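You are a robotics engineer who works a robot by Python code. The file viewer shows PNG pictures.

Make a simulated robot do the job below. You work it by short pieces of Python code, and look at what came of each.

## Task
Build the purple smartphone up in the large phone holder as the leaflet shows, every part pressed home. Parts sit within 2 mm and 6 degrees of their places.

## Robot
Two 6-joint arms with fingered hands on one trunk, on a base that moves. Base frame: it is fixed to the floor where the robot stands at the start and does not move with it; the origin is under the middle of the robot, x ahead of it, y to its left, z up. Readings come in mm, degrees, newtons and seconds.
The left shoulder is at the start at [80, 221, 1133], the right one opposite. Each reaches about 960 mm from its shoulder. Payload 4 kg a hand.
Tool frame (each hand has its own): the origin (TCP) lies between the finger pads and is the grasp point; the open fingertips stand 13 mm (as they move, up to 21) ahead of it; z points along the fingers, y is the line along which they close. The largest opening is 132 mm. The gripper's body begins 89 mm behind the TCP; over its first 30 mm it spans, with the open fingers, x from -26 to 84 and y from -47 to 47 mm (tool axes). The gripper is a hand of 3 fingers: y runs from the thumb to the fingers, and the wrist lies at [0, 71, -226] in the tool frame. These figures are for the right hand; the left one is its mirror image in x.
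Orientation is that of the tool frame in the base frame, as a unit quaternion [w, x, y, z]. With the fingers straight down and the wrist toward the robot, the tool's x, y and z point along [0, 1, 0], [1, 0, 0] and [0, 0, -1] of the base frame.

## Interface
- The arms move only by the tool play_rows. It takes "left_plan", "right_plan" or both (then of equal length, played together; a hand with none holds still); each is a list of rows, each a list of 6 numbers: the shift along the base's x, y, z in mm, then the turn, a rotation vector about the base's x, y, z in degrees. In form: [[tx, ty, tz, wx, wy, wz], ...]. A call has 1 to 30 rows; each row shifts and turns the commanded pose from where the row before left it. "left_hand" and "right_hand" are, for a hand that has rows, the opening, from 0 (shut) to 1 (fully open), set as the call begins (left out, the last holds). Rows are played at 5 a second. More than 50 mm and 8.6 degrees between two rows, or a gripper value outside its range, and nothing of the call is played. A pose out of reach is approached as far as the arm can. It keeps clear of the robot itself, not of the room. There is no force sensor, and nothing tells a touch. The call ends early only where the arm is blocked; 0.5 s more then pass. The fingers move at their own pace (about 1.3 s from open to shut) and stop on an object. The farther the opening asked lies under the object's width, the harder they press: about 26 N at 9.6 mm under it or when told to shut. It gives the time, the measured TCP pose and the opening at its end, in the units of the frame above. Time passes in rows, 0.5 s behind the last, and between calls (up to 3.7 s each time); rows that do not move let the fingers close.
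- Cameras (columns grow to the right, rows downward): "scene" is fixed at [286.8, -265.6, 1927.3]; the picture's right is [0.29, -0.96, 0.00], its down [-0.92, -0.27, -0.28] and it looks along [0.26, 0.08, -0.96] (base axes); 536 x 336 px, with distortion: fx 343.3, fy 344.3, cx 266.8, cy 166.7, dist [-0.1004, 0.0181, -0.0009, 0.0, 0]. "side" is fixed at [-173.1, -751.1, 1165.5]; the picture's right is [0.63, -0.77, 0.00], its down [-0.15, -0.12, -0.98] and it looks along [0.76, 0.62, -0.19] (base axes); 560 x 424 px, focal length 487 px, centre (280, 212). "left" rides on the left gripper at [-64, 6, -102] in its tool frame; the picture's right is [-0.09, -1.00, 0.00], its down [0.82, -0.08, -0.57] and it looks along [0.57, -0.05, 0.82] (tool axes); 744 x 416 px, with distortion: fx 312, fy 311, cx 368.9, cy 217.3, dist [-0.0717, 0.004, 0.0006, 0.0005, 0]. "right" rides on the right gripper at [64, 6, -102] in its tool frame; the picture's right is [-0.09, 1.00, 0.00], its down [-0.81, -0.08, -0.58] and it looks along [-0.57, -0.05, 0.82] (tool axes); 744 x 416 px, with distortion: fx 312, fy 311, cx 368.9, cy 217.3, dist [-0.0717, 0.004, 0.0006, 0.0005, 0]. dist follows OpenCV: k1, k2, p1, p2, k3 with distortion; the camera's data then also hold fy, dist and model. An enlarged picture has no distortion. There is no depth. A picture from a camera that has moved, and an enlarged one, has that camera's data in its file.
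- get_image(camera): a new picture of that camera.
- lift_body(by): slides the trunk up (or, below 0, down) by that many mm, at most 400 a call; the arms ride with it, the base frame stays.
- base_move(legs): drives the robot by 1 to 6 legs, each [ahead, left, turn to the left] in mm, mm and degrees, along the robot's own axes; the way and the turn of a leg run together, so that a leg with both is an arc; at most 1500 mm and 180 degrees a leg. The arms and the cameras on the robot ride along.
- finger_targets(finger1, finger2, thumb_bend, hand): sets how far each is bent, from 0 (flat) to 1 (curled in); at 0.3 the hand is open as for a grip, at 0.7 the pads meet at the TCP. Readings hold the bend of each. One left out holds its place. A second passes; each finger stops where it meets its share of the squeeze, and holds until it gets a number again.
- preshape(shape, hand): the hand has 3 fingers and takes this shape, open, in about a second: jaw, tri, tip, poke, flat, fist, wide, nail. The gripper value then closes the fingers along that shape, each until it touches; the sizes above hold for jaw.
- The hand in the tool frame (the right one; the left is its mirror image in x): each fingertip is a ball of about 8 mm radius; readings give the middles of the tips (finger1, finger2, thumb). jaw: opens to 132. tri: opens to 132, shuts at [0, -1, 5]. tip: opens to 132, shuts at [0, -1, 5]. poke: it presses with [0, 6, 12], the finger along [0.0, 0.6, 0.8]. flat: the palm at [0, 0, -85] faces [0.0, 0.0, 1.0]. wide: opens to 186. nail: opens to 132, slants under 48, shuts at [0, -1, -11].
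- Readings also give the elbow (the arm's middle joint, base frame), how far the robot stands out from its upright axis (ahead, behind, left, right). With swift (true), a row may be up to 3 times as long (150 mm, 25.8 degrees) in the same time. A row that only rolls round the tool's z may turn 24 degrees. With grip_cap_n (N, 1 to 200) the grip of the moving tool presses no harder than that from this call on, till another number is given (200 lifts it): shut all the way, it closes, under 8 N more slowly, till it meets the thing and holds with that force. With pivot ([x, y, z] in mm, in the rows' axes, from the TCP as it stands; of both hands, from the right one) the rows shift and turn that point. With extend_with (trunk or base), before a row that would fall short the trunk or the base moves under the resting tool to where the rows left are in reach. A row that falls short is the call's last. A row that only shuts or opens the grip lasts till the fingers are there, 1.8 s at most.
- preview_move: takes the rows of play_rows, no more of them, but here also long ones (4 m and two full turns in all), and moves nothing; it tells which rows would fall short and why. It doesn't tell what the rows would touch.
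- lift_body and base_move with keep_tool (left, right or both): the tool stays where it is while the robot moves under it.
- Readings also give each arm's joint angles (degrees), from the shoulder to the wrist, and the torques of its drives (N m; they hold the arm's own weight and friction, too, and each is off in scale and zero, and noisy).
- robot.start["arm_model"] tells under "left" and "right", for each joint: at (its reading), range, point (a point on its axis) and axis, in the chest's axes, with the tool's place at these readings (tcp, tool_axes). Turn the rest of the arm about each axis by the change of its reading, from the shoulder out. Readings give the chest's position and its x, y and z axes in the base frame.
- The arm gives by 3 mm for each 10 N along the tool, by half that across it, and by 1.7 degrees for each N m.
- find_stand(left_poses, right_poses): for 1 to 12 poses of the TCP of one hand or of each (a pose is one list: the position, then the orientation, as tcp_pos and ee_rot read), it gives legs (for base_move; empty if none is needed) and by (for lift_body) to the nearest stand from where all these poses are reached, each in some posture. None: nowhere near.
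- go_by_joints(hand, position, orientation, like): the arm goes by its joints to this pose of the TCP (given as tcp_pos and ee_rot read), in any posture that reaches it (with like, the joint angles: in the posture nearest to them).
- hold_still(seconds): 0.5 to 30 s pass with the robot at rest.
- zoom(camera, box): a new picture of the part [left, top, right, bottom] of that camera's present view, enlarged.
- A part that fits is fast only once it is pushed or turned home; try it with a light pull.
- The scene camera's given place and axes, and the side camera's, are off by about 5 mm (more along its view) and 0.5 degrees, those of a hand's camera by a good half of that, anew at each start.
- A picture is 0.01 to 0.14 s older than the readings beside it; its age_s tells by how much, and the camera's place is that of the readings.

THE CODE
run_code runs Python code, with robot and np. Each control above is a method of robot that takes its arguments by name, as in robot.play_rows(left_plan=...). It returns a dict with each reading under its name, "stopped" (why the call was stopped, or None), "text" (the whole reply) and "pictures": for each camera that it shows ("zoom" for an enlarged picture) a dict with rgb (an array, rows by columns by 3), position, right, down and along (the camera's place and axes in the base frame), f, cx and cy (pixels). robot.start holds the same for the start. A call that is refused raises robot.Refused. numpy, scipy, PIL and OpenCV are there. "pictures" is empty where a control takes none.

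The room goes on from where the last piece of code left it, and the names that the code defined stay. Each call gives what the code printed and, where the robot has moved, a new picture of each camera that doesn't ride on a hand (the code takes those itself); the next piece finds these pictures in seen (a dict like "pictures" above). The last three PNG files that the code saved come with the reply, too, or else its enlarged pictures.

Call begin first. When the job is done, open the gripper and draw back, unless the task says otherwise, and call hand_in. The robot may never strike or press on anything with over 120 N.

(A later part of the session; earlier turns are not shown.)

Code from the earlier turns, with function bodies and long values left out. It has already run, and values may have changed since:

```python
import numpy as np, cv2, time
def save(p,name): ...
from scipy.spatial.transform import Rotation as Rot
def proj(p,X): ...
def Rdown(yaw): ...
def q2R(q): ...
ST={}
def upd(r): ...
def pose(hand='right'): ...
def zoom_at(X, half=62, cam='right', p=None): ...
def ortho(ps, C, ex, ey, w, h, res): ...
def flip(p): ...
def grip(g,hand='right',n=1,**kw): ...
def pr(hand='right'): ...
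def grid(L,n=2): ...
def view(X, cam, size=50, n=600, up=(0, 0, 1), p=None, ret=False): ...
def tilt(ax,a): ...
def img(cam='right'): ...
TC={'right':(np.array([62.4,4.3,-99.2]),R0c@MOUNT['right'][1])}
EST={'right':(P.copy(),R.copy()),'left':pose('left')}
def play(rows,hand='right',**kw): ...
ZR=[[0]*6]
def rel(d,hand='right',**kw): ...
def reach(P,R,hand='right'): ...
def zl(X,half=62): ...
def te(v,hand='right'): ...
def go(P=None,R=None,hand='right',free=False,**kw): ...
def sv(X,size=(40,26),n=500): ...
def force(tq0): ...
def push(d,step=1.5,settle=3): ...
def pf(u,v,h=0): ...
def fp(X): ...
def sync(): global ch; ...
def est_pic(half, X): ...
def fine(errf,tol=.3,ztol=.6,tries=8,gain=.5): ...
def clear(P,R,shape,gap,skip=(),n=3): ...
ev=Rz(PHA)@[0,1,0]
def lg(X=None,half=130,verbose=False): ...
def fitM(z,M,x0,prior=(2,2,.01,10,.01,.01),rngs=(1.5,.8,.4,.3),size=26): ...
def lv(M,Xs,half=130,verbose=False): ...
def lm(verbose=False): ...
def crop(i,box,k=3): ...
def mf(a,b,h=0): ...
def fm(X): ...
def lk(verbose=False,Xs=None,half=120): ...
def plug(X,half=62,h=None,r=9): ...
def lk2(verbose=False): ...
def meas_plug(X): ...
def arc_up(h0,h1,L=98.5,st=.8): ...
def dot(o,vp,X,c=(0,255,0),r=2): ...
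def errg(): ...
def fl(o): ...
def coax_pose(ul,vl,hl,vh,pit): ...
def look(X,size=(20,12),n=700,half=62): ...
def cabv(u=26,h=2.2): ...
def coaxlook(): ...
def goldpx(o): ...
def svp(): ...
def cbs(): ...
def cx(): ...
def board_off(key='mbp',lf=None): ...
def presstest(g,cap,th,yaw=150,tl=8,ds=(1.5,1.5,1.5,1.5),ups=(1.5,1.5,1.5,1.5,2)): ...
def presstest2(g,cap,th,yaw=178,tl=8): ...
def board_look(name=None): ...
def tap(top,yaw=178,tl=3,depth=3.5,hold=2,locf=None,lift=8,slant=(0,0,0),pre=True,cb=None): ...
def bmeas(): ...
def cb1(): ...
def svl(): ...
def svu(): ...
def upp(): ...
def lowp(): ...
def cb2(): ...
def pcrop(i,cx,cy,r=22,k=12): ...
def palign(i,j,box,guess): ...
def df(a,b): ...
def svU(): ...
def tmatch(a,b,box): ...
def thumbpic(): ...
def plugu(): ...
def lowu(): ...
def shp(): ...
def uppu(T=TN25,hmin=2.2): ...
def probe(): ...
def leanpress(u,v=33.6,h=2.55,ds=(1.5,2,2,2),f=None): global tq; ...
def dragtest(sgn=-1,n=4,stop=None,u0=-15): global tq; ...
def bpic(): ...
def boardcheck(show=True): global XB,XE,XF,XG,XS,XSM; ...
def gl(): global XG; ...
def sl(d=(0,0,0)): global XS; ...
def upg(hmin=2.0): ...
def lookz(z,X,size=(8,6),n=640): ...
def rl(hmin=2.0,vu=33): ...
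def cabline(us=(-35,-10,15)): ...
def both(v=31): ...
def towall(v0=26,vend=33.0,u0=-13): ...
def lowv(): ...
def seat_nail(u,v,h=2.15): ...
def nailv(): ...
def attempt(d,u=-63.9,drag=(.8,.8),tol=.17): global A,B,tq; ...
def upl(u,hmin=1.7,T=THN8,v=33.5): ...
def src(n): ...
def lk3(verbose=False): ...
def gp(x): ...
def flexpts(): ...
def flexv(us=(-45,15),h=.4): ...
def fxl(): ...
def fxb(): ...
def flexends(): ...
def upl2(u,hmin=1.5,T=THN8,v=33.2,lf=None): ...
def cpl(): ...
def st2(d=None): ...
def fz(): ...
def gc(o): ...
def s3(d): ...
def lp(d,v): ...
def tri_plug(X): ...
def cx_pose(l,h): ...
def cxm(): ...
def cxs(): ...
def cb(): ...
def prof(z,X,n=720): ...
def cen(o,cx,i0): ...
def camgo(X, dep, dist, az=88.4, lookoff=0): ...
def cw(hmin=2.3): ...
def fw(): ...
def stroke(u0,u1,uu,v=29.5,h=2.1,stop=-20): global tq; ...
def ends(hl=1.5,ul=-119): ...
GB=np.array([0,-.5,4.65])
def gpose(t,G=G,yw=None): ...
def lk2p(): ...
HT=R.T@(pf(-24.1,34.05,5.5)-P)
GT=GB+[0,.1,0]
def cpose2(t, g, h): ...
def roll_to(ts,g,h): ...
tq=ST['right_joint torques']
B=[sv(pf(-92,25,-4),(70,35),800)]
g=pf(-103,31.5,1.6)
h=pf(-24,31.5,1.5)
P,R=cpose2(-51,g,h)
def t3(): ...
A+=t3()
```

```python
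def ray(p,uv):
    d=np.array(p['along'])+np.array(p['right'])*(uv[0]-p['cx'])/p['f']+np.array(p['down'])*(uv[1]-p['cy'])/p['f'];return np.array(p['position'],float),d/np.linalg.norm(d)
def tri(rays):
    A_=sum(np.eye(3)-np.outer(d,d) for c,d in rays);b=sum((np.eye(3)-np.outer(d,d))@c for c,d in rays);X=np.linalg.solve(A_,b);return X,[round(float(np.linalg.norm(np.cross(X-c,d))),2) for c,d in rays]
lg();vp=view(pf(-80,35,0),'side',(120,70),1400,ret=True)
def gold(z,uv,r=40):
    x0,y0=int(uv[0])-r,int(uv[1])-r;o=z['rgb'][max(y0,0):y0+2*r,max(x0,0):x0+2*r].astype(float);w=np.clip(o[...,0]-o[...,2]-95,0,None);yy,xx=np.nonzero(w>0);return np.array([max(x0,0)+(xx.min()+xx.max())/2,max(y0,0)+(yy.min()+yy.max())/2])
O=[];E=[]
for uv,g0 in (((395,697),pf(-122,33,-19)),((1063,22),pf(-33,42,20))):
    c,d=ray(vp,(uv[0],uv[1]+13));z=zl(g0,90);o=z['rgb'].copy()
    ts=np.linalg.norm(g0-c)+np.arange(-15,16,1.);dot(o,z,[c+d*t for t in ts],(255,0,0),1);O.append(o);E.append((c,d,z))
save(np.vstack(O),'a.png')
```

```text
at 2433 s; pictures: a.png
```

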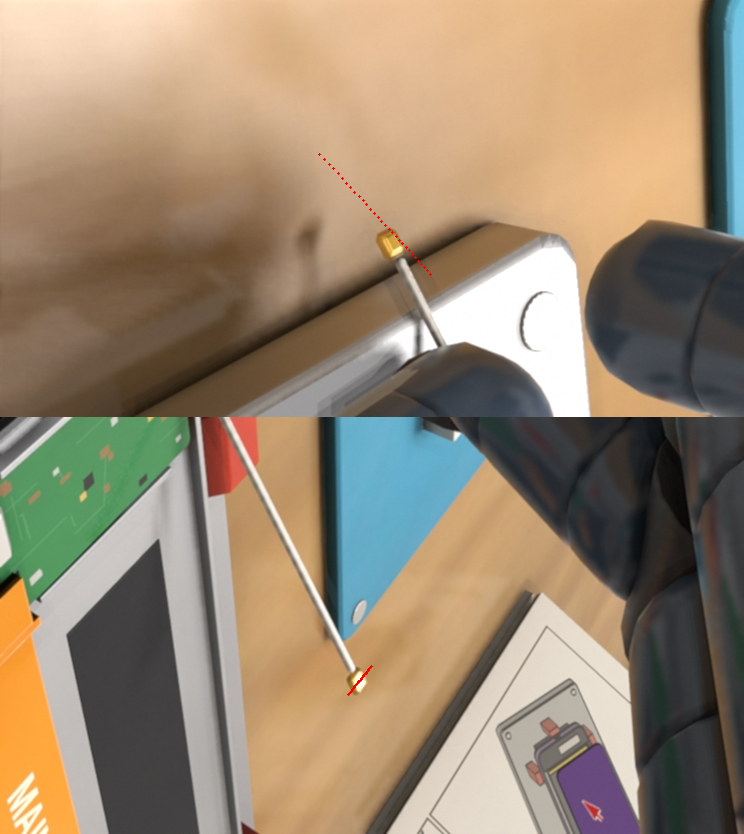

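```python
Lo,e=tri([(E[0][0],E[0][1]),ray(E[0][2],(390,243))]);Up,e2=tri([(E[1][0],E[1][1]),ray(E[1][2],(358,682-416))]);print(fp(Lo),e,fp(Up),e2,np.linalg.norm(Up-Lo))
# keep the length right: slide the upper plug along the hand camera's ray
c,d=ray(E[1][2],(358,682-416));ts=np.arange(100,220,.1);L=[np.linalg.norm(c+d*t-Lo) for t in ts];Up=c+d*ts[np.argmin(np.abs(np.array(L)-96.4))];print(fp(Up));dc=(Up-Lo)/96.4
for s in (10,13,16,20,25,40,45,48,52,56): print(s,fp(Lo+dc*s).round(1))
print('thumb ball',fp(te(ST['right_fingertips'][2])),'nail',fp(te([0,-9.3,15.1])))
```

```text
[-117.66   35.19  -18.25] [0.44, 0.44] [-31.69  35.26  23.41] [0.04, 0.04] 95.52677832244413
[-30.59  35.92  23.05]
10 [-108.6   35.3  -14. ]
13 [-105.9   35.3  -12.7]
16 [-103.2   35.3  -11.4]
20 [-99.6  35.3  -9.7]
25 [-95.1  35.4  -7.5]
40 [-81.5  35.5  -1.1]
45 [-77.   35.5   1. ]
48 [-74.3  35.6   2.3]
52 [-70.7  35.6   4. ]
56 [-67.1  35.6   5.7]
thumb ball [-103.15   26.27   -4.54] nail [-103.12   34.18  -12.26]
at 2433 s; pictures: none, as the robot has not moved
```

```python
A=[look(Lo,(9,9),450),look(Up,(9,9),450)]
push(list(-ev*5+[0,0,.3]),step=.7,settle=3);lg();A+=[look(Lo,(9,9),450),look(Up,(9,9),450)];save(grid(A,4),'a.png');save(sv(pf(-80,35,0),(120,70),1200),'b.png')
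```

```text
at 2435 s; pictures: scene, side, a.png, b.png
```

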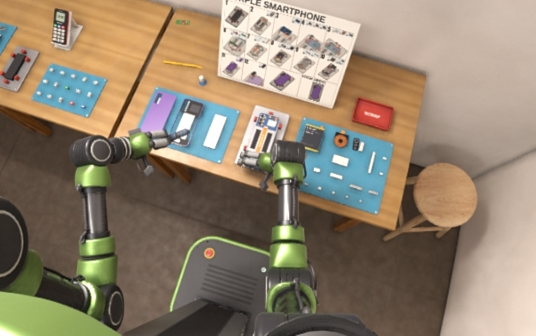

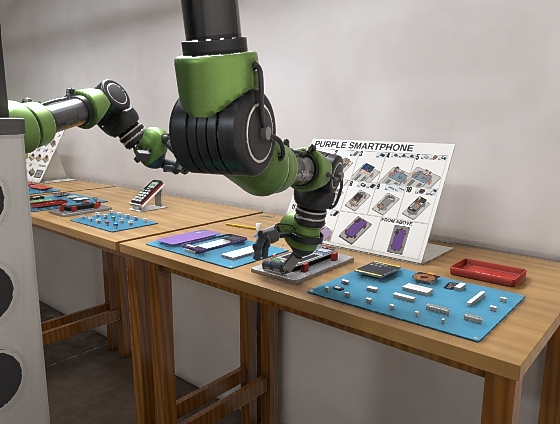

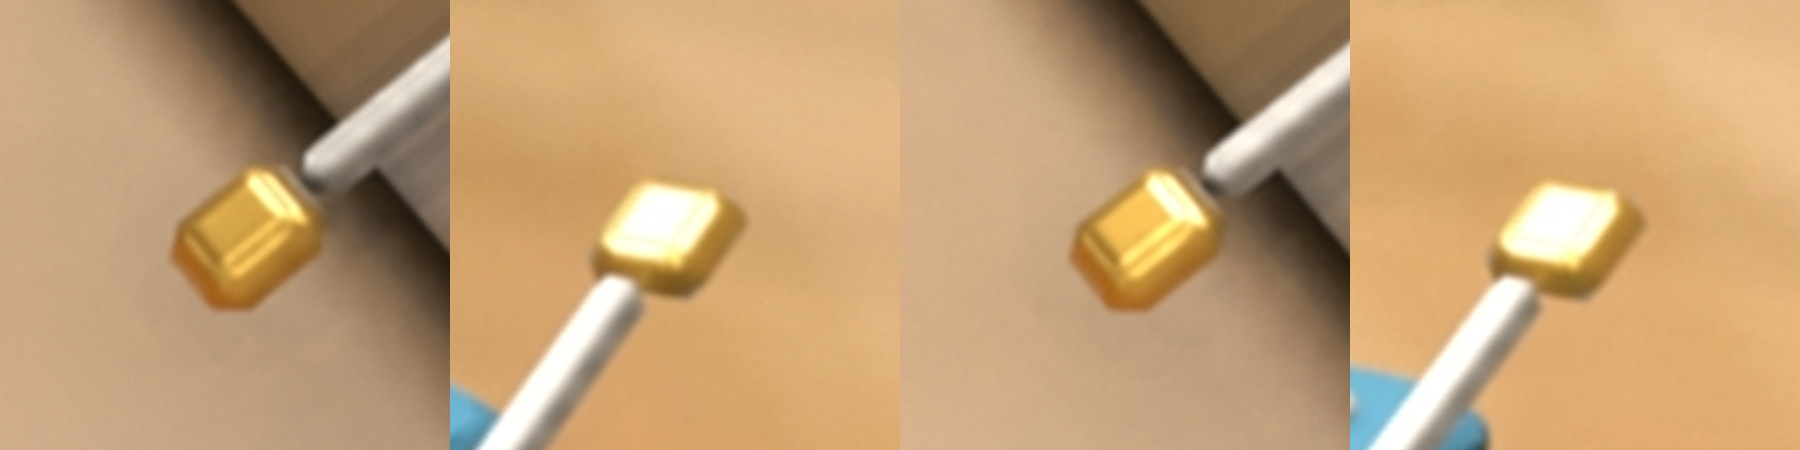

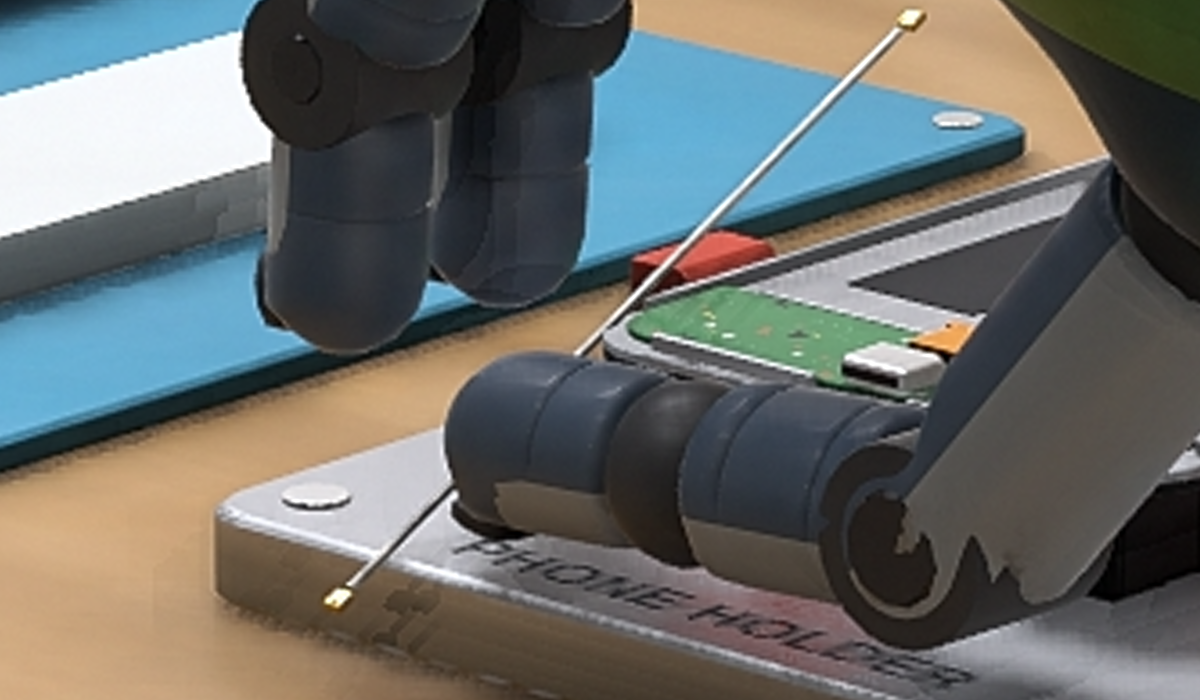

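```python
def along_view(X,d,z=None,size=(12,4.5),res=.01):
    z=z or zl(X,62);cam=np.array(z['position']);w=X-cam;w/=np.linalg.norm(w);ex=d-w*(d@w);ex/=np.linalg.norm(ex);ey=np.cross(w,ex)
    if ey[2]>0: ey=-ey
    n=np.array([0,0,1.])-d*d[2];n/=np.linalg.norm(n);print('normal on picture-down',round(n@ey,2))
    o=ortho(z,X+ex*3.5,ex,ey,size[0],size[1],res).copy()
    for y in range(25,o.shape[0],50): o[y,::6]=(255,0,0)
    return o
save(np.vstack([along_view(Lo,dc),along_view(Up,-dc)]),'a.png')
```

```text
normal on picture-down -0.64
normal on picture-down -0.64
at 2435 s; pictures: a.png
```

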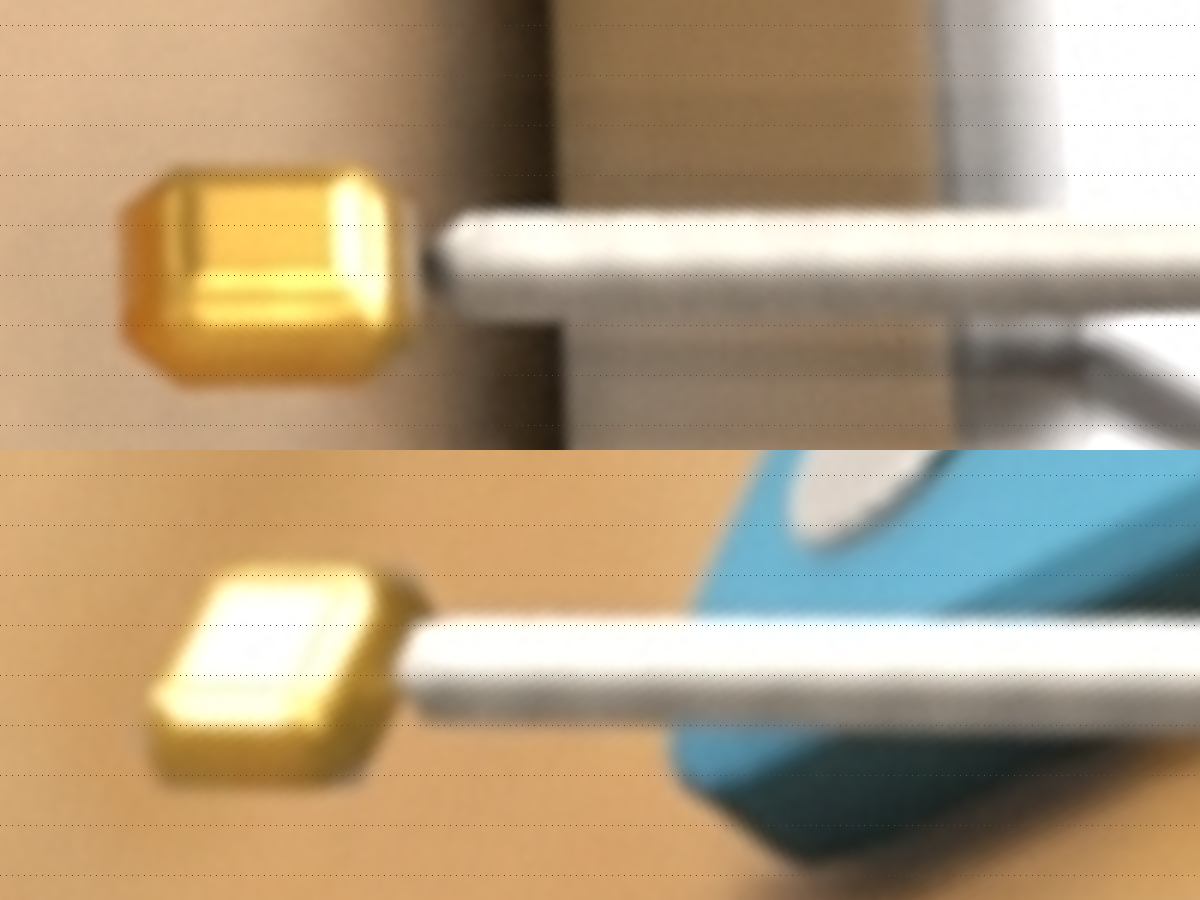

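```python
def cgrip(G,d,t,hand='right'):
    # three-ball grip on a rod with direction d (pointing away from the robot), hand tilted by t about it (t<0: from the right)
    d=np.array(d,float)/np.linalg.norm(d);z0=np.array([0,0,-1.])-d*(-d[2]);z0/=np.linalg.norm(z0);x=-d if hand=='right' else d
    R=np.c_[x,np.cross(z0,x),z0];R=Rot.from_rotvec(-d*t,degrees=True).as_matrix()@R;return np.array(G)-R@GB,R
for s in (79,80.5):
  for t in (-15,-25,-35):
    P,R=cgrip(Lo+dc*s,dc,t);print(s,t,R[:,2].round(2),round(reach(P,R)[0]),clear(P,R,'jaw',0,n=2),clear(P,R,'jaw',8,n=2))
for gx,gz in ((690,960),(690,1010),(640,960)):
  for tr in (-90,-80,-100):
    Gh=np.array([gx,-118,gz]);P,R=cgrip(Gh,[1,0,0],tr);Pl,Rl=cgrip(Gh-[60,0,0],[1,0,0],tr+180,'left');print(gx,gz,tr,round(reach(P,R)[0]),round(reach(Pl,Rl,'left')[0]))
for t in (0,10,-10):
    Pl,Rl=cgrip(pf(-44,32.5,14),pf(33,32.5,2.5)-pf(-44,32.5,14),t,'left');print(t,Rl[:,2].round(2),round(reach(Pl,Rl,'left')[0]))
print(TC['left'],TC['right'],ST['left_tcp_pos'],q2R(ST['left_ee_rot']).round(2),ST['left_joint angles'])
```

```text
79 -15 [ 0.42  0.25 -0.87] 29 [(-1.3, 'cl3', 'f1n'), (2.8, 'floor', 'thn')] [(1.8, 'floor', 'thn'), (2.0, 'cl3', 'f1n')]
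79 -25 [ 0.4   0.41 -0.82] 38 [(0.3, 'cl3', 'f1n'), (2.0, 'floor', 'thn')] [(0.4, 'floor', 'thn'), (3.7, 'cl3', 'f1n')]
79 -35 [ 0.36  0.57 -0.74] 48 [(0.3, 'wallL', 'thn'), (1.5, 'floor', 'thn')] [(-0.6, 'floor', 'thn'), (3.4, 'wallL', 'th')]
80.5 -15 [ 0.42  0.25 -0.87] 29 [(-0.7, 'cl3', 'f1n'), (3.4, 'floor', 'thn')] [(2.2, 'cl3', 'f1n'), (2.5, 'floor', 'thn')]
80.5 -25 [ 0.4   0.41 -0.82] 38 [(1.0, 'cl3', 'f1n'), (2.6, 'floor', 'thn')] [(1.1, 'floor', 'thn'), (4.1, 'cl3', 'f1n')]
80.5 -35 [ 0.36  0.57 -0.74] 47 [(0.7, 'wallL', 'thn'), (2.1, 'floor', 'thn')] [(0.1, 'floor', 'thn'), (3.5, 'wallL', 'thn')]
690 960 -90 23 34
690 960 -80 36 29
690 960 -100 -5 32
690 1010 -90 31 28
690 1010 -80 28 30
690 1010 -100 26 25
640 960 -90 35 33
640 960 -80 33 33
640 960 -100 25 31
0 [-0.15  0.   -0.99] 10
10 [-0.15 -0.17 -0.97] 12
-10 [-0.14  0.18 -0.97] 10
Traceback (most recent call last):
  File "code422", line 13, in <module>
    print(TC['left'],TC['right'],ST['left_tcp_pos'],q2R(ST['left_ee_rot']).round(2),ST['left_joint angles'])
          ~~^^^^^^^^
KeyError: 'left'
at 2435 s; pictures: none, as the robot has not moved
```

```python
P0,R0=EST['right'];go(P0-R0[:,2]*14+[0,0,12],R0,step=4,settle=0);rel([0,0,25],step=10,settle=0)
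grip(.1,grip_cap_n=4);pr()
Gp=Lo+dc*80;Pg,Rg=cgrip(Gp,dc,-25);go(Pg-Rg[:,2]*45,Rg,step=10,astep=6);lg(verbose=True)
z1=zl(Up,62);z1l=zl(Lo,62)
go(Pg-Rg[:,2]*20,Rg,step=6);lg(verbose=True)
z=zl(Lo+dc*72,150);o=z['rgb'].copy();dot(o,z,[Lo+dc*s for s in list(np.arange(40,95,5))+[96.4]],(255,0,0));save(fl(o),'a.png')
vp=view(Lo+dc*70,'side',(70,50),900,ret=True);o=vp['rgb'].copy();dot(o,vp,[Lo+dc*s+[0,0,1.2] for s in list(np.arange(40,95,5))+[96.4]],(255,0,0));save(o,'b.png')
```

```text
[571.4, -121.1, 916.7] 12.4 jaw [0.66, 0.66, 0.66] [[12.1, 14.9, 5.0], [-12.5, 14.9, 4.5], [0.2, -15.2, 3.7]]
loc n 53 [ 0.07  0.57 -0.29  0.08  0.02 -0.07] res 0.012
loc n 50 [-0.01 -0.25 -0.34  0.01 -0.01 -0.09] res 0.012
at 2443 s; pictures: scene, side, a.png, b.png
```

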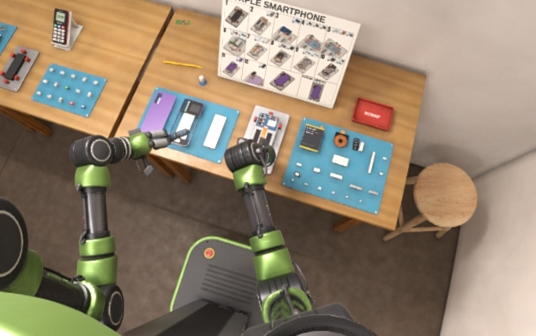

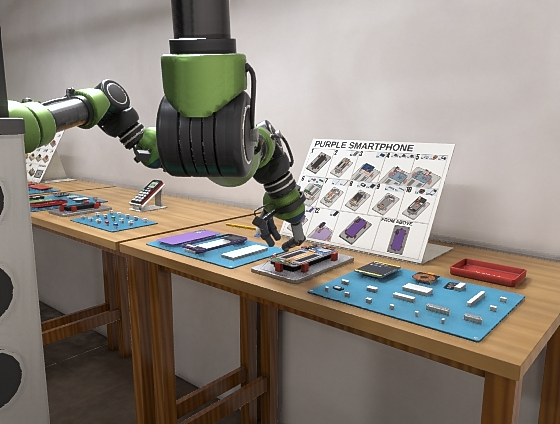

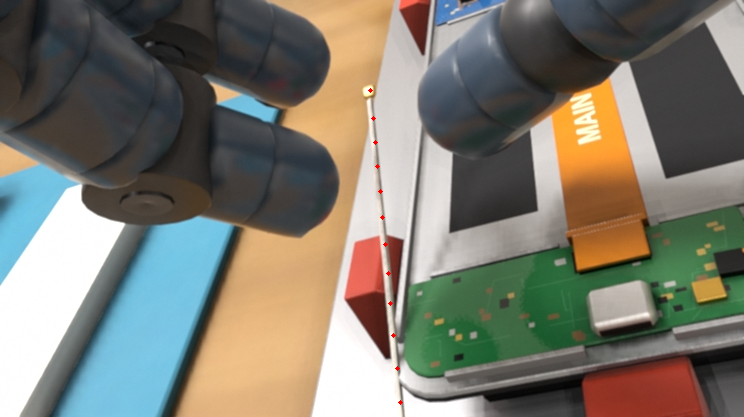

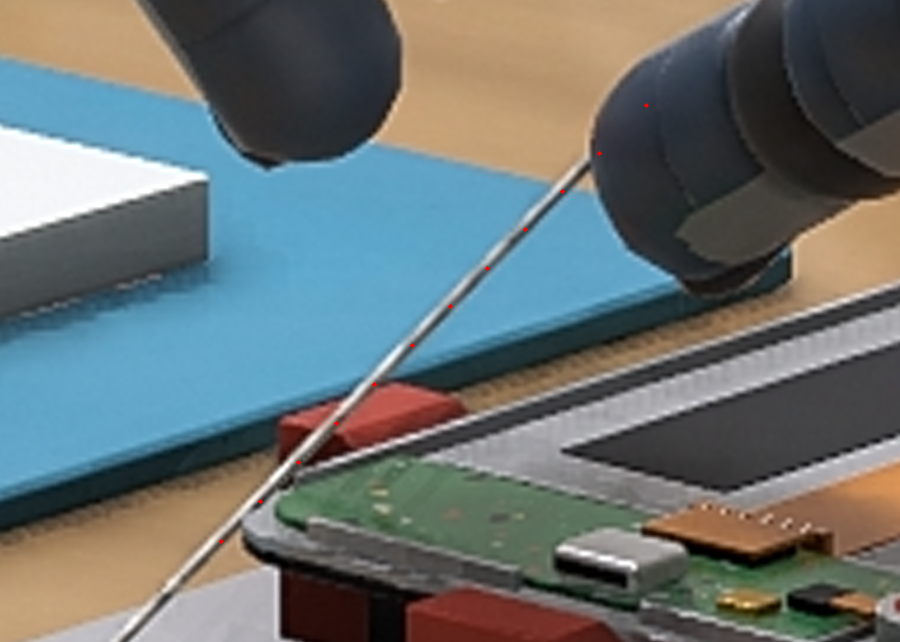

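```python
Lo=Lo+ev*.25;Up=Up+ev*.25;GB=np.array([0,0.,4.65]);Gp=Lo+dc*80;Pg,Rg=cgrip(Gp,dc,-24)
go(Pg-Rg[:,2]*10,Rg,step=4,right_hand=.06);lg();go(Pg-Rg[:,2]*2.5,Rg,step=2);lg();tq=ST['right_joint torques']
fine(lambda:(lg() and Pg-EST['right'][0]),tol=.35,ztol=.4,gain=.7,tries=6);print(force(tq));pr()
A=[flip(zl(Gp,80))]
grip(0,grip_cap_n=3.5,n=1);grip(0,n=3);pr();lg();A.append(flip(zl(Gp,80)))
push(list(-Rg[:,2]*3+[0,0,3]),step=1.5);pr();lg();A.append(flip(zl(te(GB),80)))
save(np.hstack([a[:,120:620] for a in A]),'a.png');save(sv(pf(-75,35,5),(110,70),1100),'b.png')
```

```text
e [ 0.81  1.07 -2.06];  e [-0.04  0.79 -1.05];  e [ 0.51 -0.3  -0.34];  e [-0.69  0.36  0.14];  e [ 0.51 -0.5  -0.13];  e [-0.5   0.14 -0.34];
0.8043744613892553
[626.5, -100.3, 886.1] 7.8 jaw [0.67, 0.67, 0.67] [[12.2, 11.7, 5.9], [-12.1, 12.0, 6.5], [-0.7, -12.8, 3.7]]
[626.2, -100.7, 885.9] 0.0 jaw [0.7, 0.71, 0.7] [[12.5, 6.4, 5.7], [-12.2, 6.2, 4.7], [0.1, -8.2, 4.1]]
[625.8, -103.3, 891.3] 0.0 jaw [0.7, 0.71, 0.7] [[12.5, 6.4, 5.7], [-12.2, 6.2, 4.7], [0.1, -8.2, 4.1]]
at 2454 s; pictures: scene, side, a.png, b.png
```

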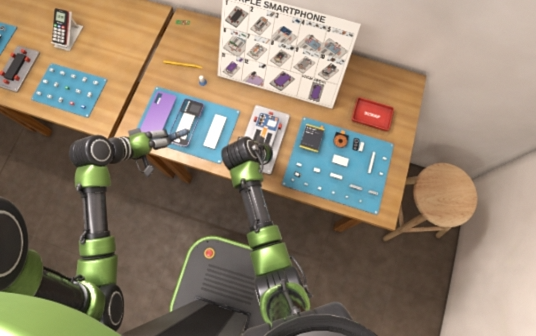

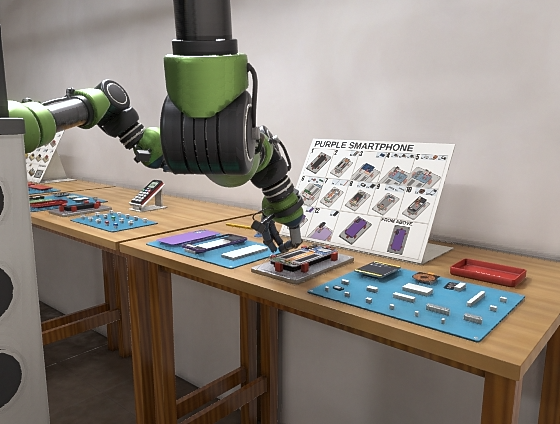

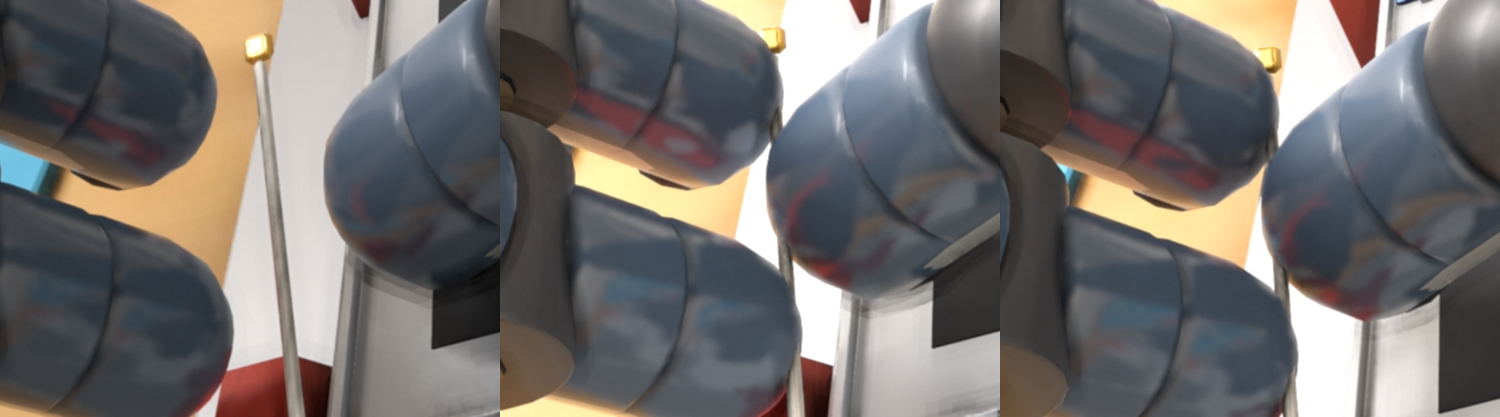

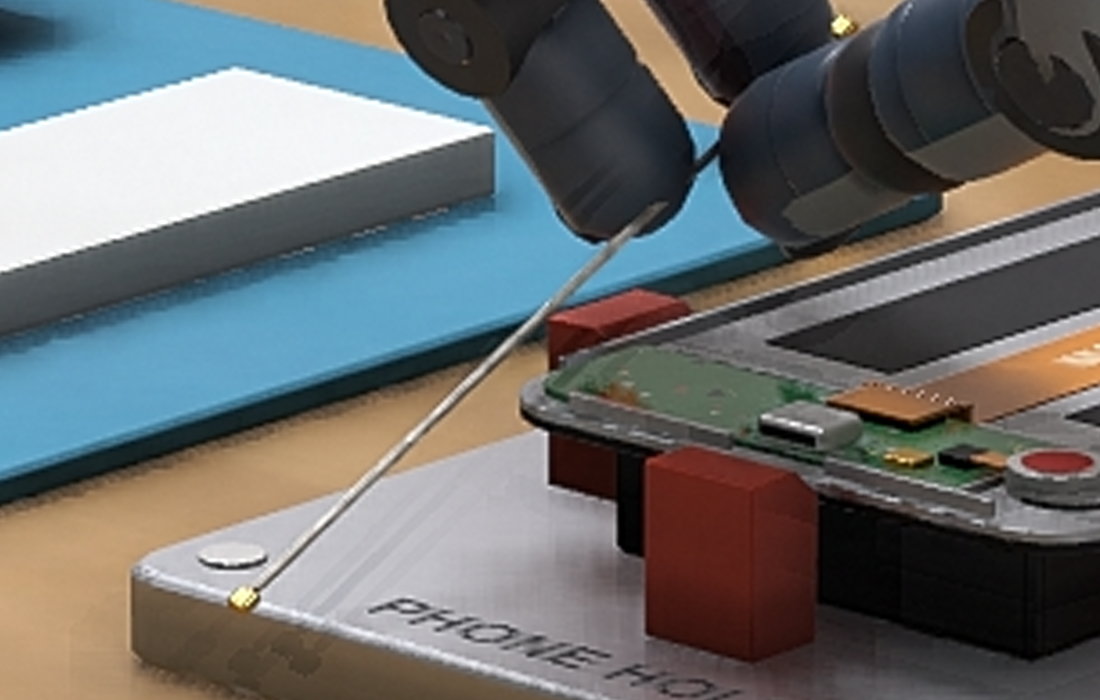

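```python
rel([0,0,55],step=12,settle=0)
Gh=np.array([665,-118,965.]);Pr,Rr=cgrip(Gh,[1,0,0],-90);go(Pr,Rr,step=10,astep=5);pr()
EST['left']=pose('left');print(EST['left'][0],EST['left'][1].round(2))
Pl,Rl=cgrip(Gh-[62,0,0],[1,0,0],90,'left');print(Rl.round(2),np.linalg.norm(Rot.from_matrix(Rl@EST['left'][1].T).as_rotvec(degrees=True)))
go(Pl-Rl[:,2]*70,Rl,'left',step=20,astep=6);upd(robot.preshape(shape='jaw',hand='left'));grip(.14,'left',grip_cap_n=3.5);pr('left')
save(sv(Gh-[40,0,0],(160,90),1200),'b.png');save(robot.get_image(camera='left')['pictures']['left'],'a.png');save(img(),'c.png')
```

```text
[664.0, -123.5, 964.2] 0.0 jaw [0.71, 0.7, 0.7] [[11.4, 5.7, 6.2], [-11.7, 5.6, 5.8], [0.1, -8.2, 4.1]]
[ 547.9   43.7 1072. ] [[ 0.79 -0.05  0.61]
 [ 0.56 -0.35 -0.75]
 [ 0.25  0.94 -0.25]]
[[ 1.  0.  0.]
 [ 0. -0. -1.]
 [ 0.  1. -0.]] 42.58802685543308
[604.3, -44.1, 963.6] 3.4 jaw [0.87, 0.8, 0.79] [[-11.7, -20.3, -16.7], [11.3, -10.9, -7.5], [-0.1, 0.4, -1.6]]
at 2471 s; pictures: scene, side, b.png, a.png, c.png
```

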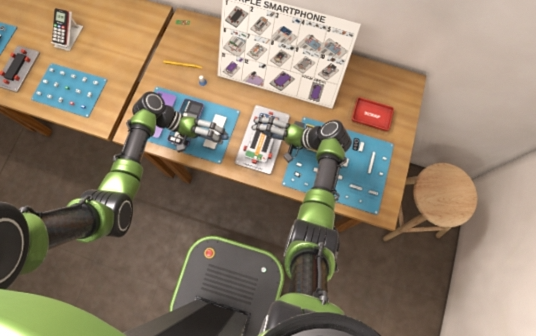

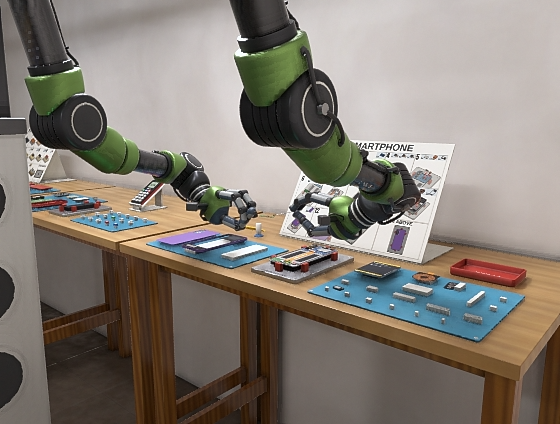

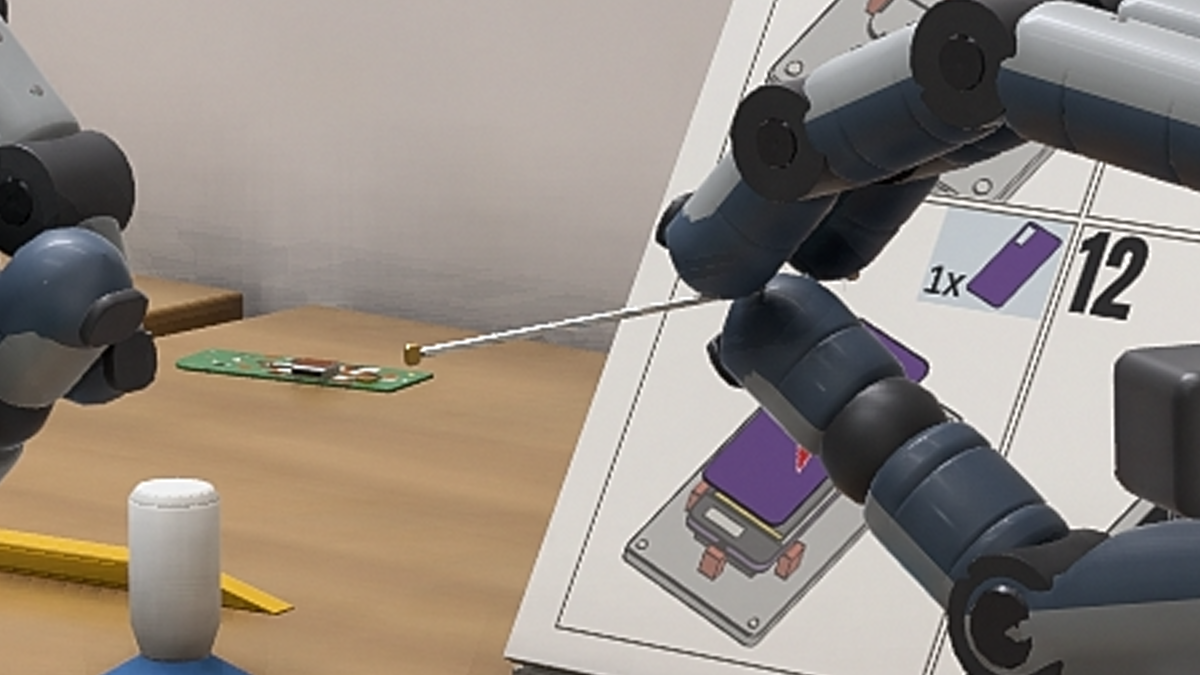

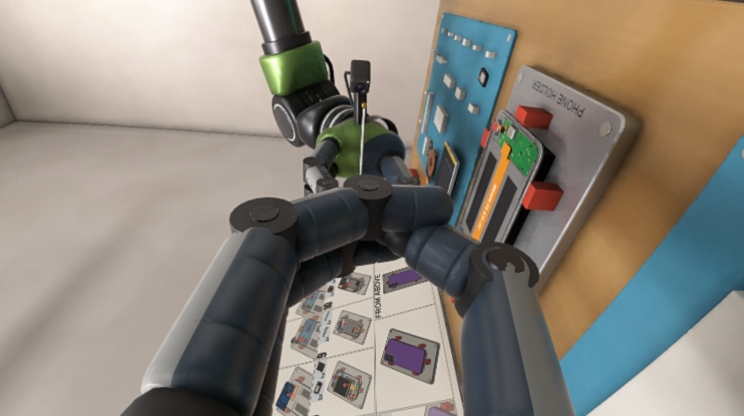

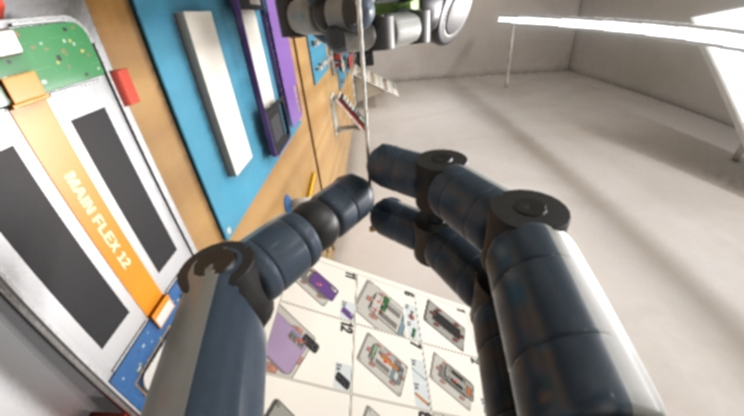

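```python
grip(1.,'left',grip_cap_n=200);pr('left')
if ST['left_finger_gap']<60:
    upd(robot.finger_targets(finger1=.2,finger2=.2,hand='left'));pr('left');upd(robot.finger_targets(thumb_bend=.3,hand='left'));pr('left')
save(robot.get_image(camera='left')['pictures']['left'],'a.png');pr()
```

```text
[604.3, -44.1, 963.6] 132.1 jaw [0.3, 0.3, 0.25] [[-11.5, 74.8, 5.6], [12.8, 74.8, 4.9], [-0.2, -75.4, 4.2]]
[665.3, -123.3, 965.1] 0.0 jaw [0.7, 0.71, 0.7] [[11.8, 6.9, 5.6], [-11.7, 5.6, 5.8], [-0.3, -7.2, 3.1]]
at 2474 s; pictures: scene, side, a.png
```

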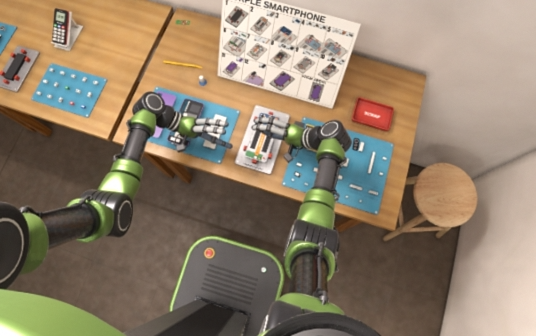

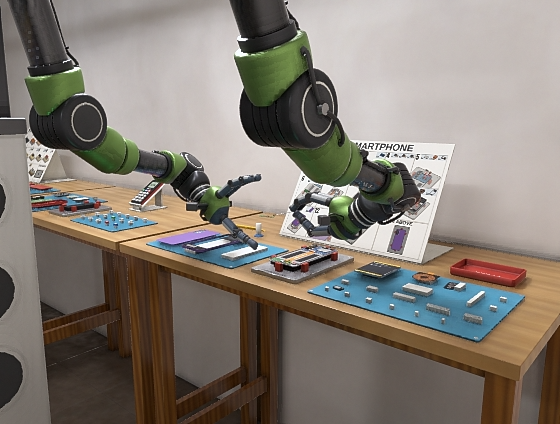

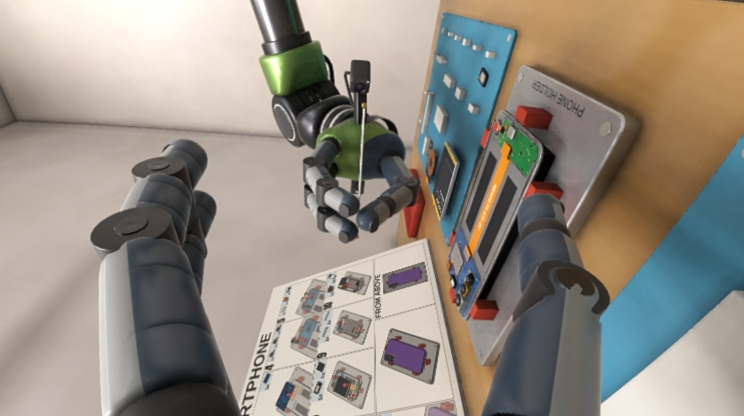

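```python
grip(.12,'left',grip_cap_n=3.5);pr('left');sync();Gr=te(GB);print(Gr)
vp=view(Gh-[80,0,0],'side',(30,20),600,ret=True);zL=zoom_at(Gh-[80,0,0],half=70,cam='left',p=robot.get_image(camera='left')['pictures']['left'])
def goldc(o,thr=60):
    o=o.astype(int);m=((o[...,0]-o[...,2]>thr)&(o[...,1]>o[...,2]*1.7)).astype(np.uint8);n,lab,st,ce=cv2.connectedComponentsWithStats(m);i=1+st[1:,4].argmax();return st[i,:2]+st[i,2:4]/2
save(grid([vp['rgb'][:400],zL['rgb'][:400]]),'a.png')
zr=est_pic(100,te([50,0,4.65]));o=zr['rgb'].copy();dot(o,zr,[te([s,0,4.65]) for s in range(20,64,5)],(255,0,0));save(o,'b.png')
```

```text
[604.3, -44.1, 963.6] 16.1 jaw [0.65, 0.66, 0.65] [[-12.6, 16.3, 4.6], [11.5, 16.6, 4.7], [0.4, -15.3, 3.3]]
[ 665.33 -118.65  965.09]
at 2477 s; pictures: scene, side, a.png, b.png
```

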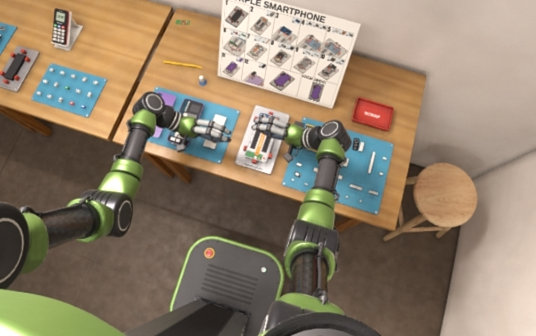

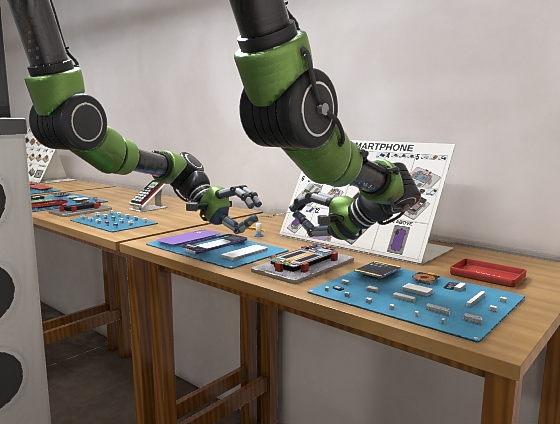

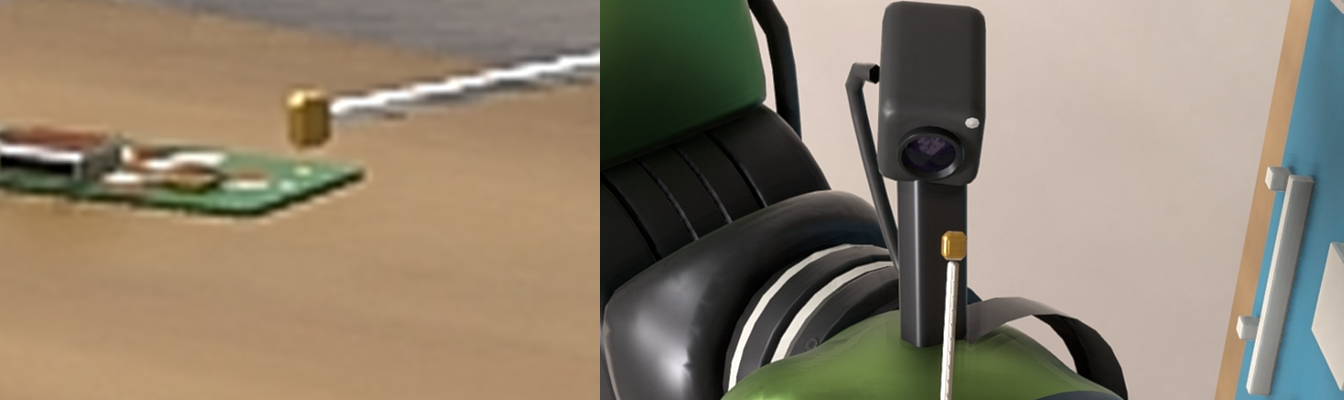

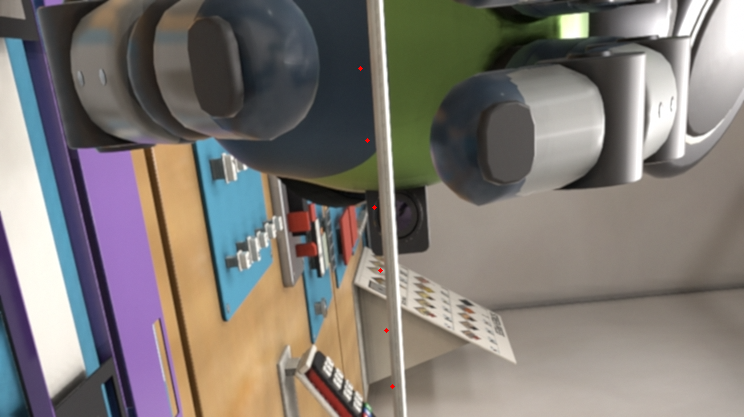

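```python
Lw=Gr+[-80,-.3,2.4];dl=(Gr+[0,0,.2]-Lw);dl/=np.linalg.norm(dl);Gl=Lw+dl*19;Pl,Rl=cgrip(Gl,dl,90,'left')
go(Pl-Rl[:,2]*20,Rl,'left',step=10);go(Pl,Rl,'left',step=3);pr('left')
def lcheck():
    P,R=pose('left');tips=[P+R@np.array(t) for t in ST['left_fingertips']];vp=view(Gl+[10,0,0],'side',(80,50),1200,ret=True);o=vp['rgb'].copy()
    for X in tips+[te(t) for t in ST['right_fingertips']]:
        u,v=proj(vp,np.array([X+[0,0,1.2]]))[0];cv2.circle(o,(int(u),int(v)),int(8*15*np.linalg.norm(Gl-vp['position'])/np.linalg.norm(X-vp['position'])),(0,255,0),1)
    dot(o,vp,[Lw+dl*s+[0,0,1.2] for s in range(0,70,5)],(255,0,0));save(o,'b.png')
    z=zoom_at(Gl,half=90,cam='left',p=robot.get_image(camera='left')['pictures']['left']);save(z,'a.png')
lcheck()
```

```text
[603.3, -113.7, 966.2] 16.4 jaw [0.65, 0.66, 0.65] [[-12.6, 16.3, 4.6], [11.5, 16.6, 4.7], [-0.2, -17.5, 4.6]]
at 2481 s; pictures: scene, side, b.png, a.png
```

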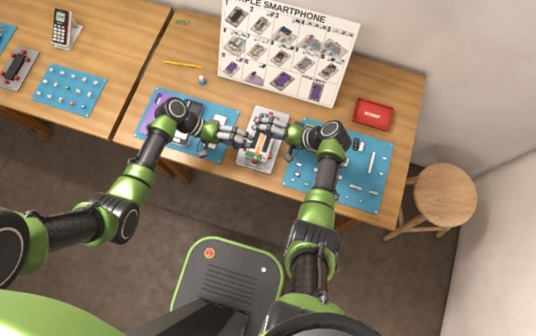

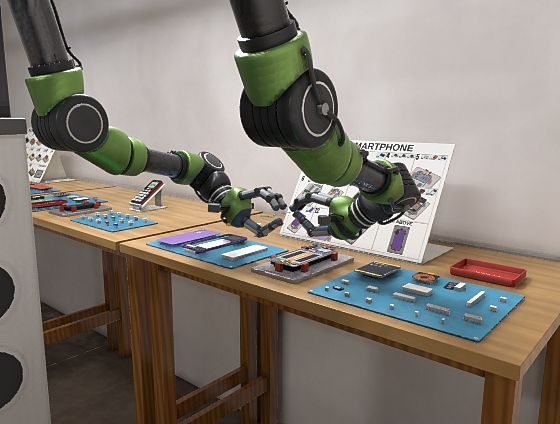

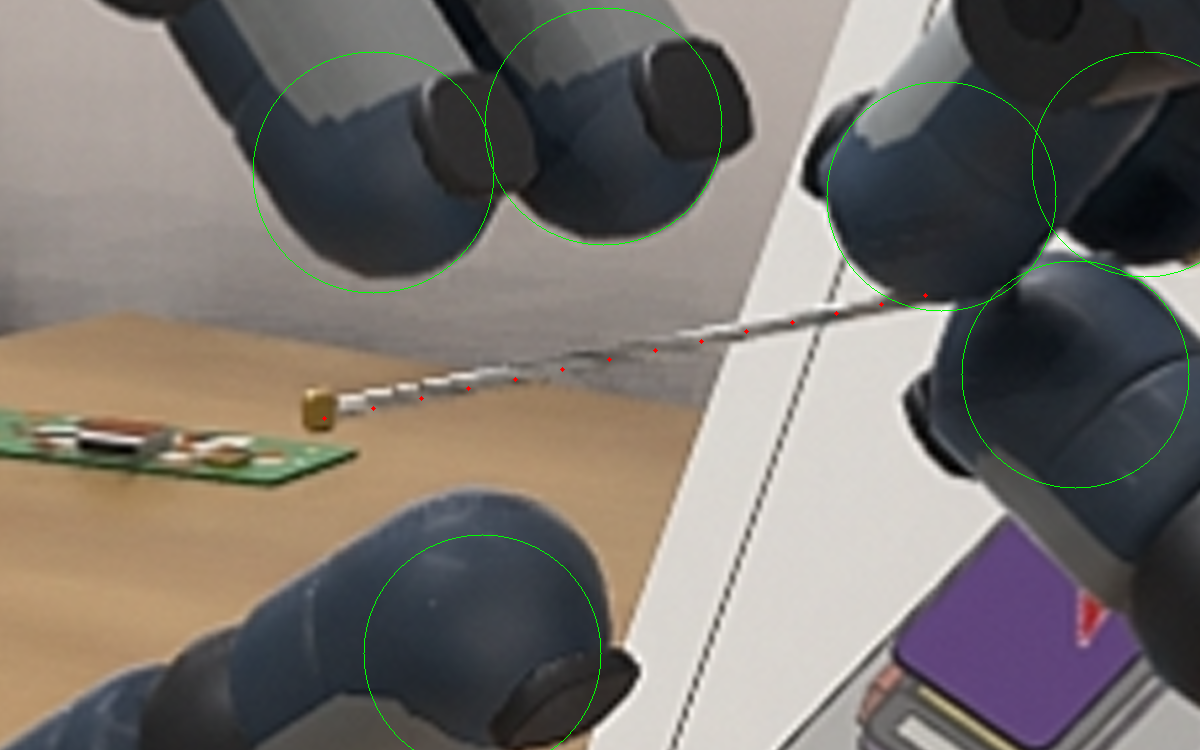

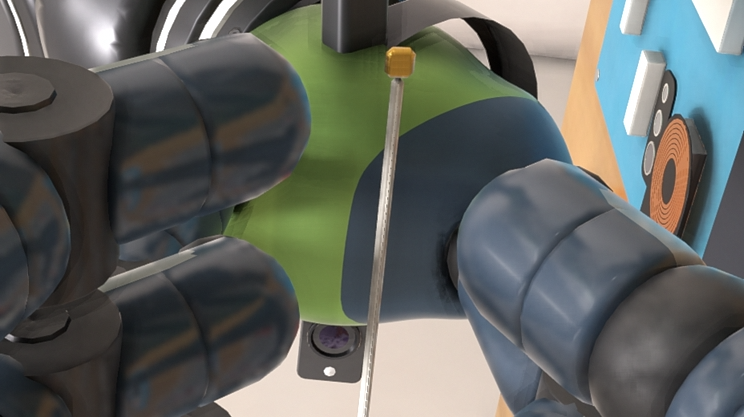

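```python
play([list(-Rl[:,2]*.8+[0,0,.2])+[0,0,0]]+ZR*2,'left');grip(.04,'left');grip(0,'left',grip_cap_n=3.5,n=1);grip(0,'left',n=3);pr('left')
B=[sv(Gl+[25,0,0],(90,40),900)]
grip(.12);rel(-Rr[:,2]*30,step=6);pr('left');B.append(sv(Gl+[25,0,0],(90,40),900));save(np.vstack(B),'b.png')
save(zoom_at(Gl+[20,0,0],half=150,cam='left',p=robot.get_image(camera='left')['pictures']['left']),'a.png')
```

```text
[604.3, -113.7, 967.0] 0.0 jaw [0.71, 0.71, 0.7] [[-12.6, 5.6, 5.4], [11.6, 5.0, 4.7], [0.1, -4.9, 2.7]]
[604.3, -113.9, 967.0] 0.0 jaw [0.71, 0.71, 0.7] [[-12.6, 5.6, 5.4], [12.1, 5.0, 4.0], [0.1, -4.9, 2.7]]
at 2489 s; pictures: scene, side, b.png, a.png
```

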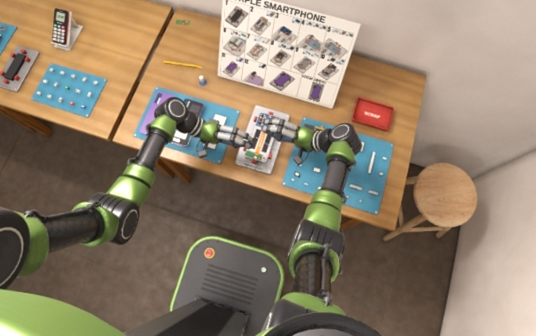

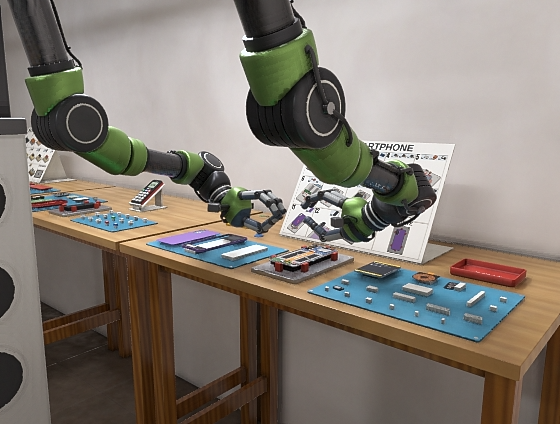

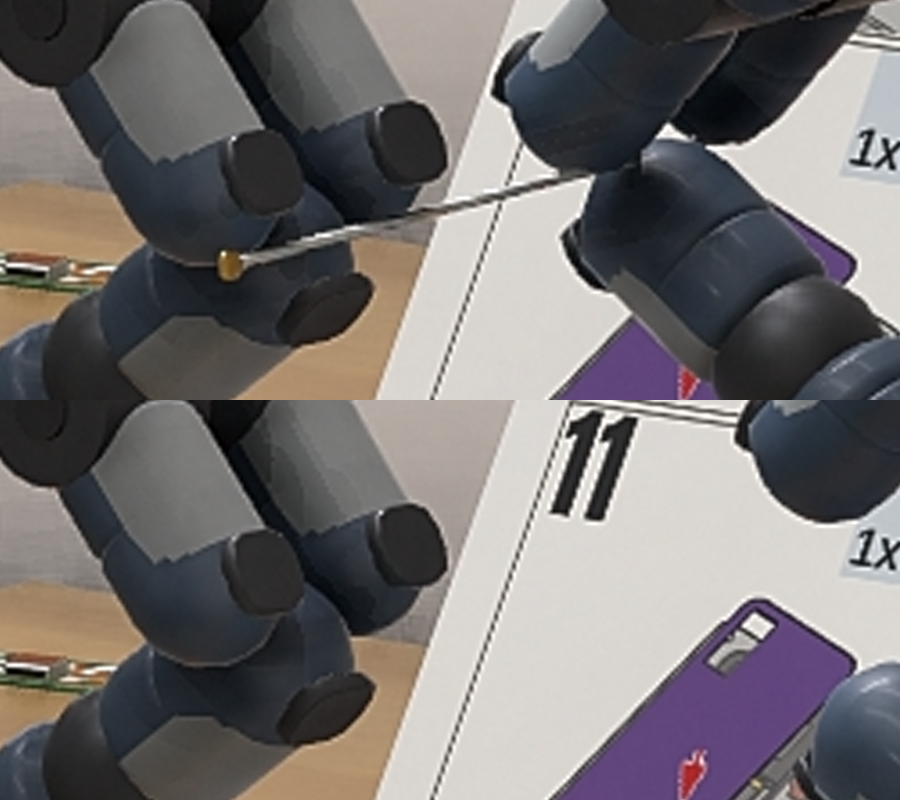

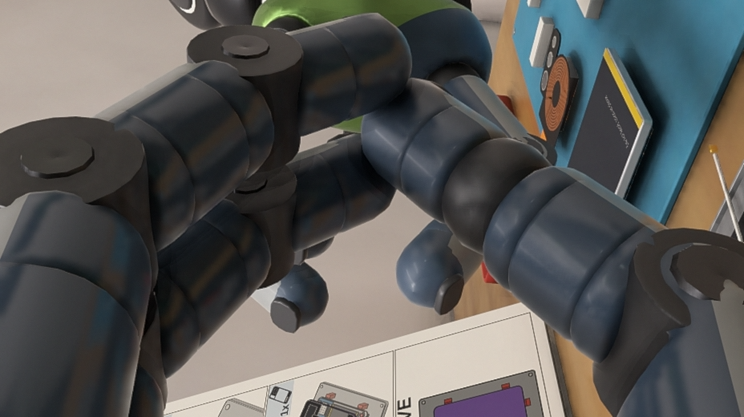

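```python
go([560,60,1040],None,'left',step=25)
go([630,-170,960],Rdown(92)@tilt('x',-25),step=12,astep=8,right_hand=.6,settle=0);go(pf(-40,-5,60),Rdown(92),step=12,astep=8)
p=img();save(flip(p),'a.png');save(sv(pf(-30,0,0),(220,120),1400),'b.png')
```

```text
at 2496 s; pictures: scene, side, a.png, b.png
```

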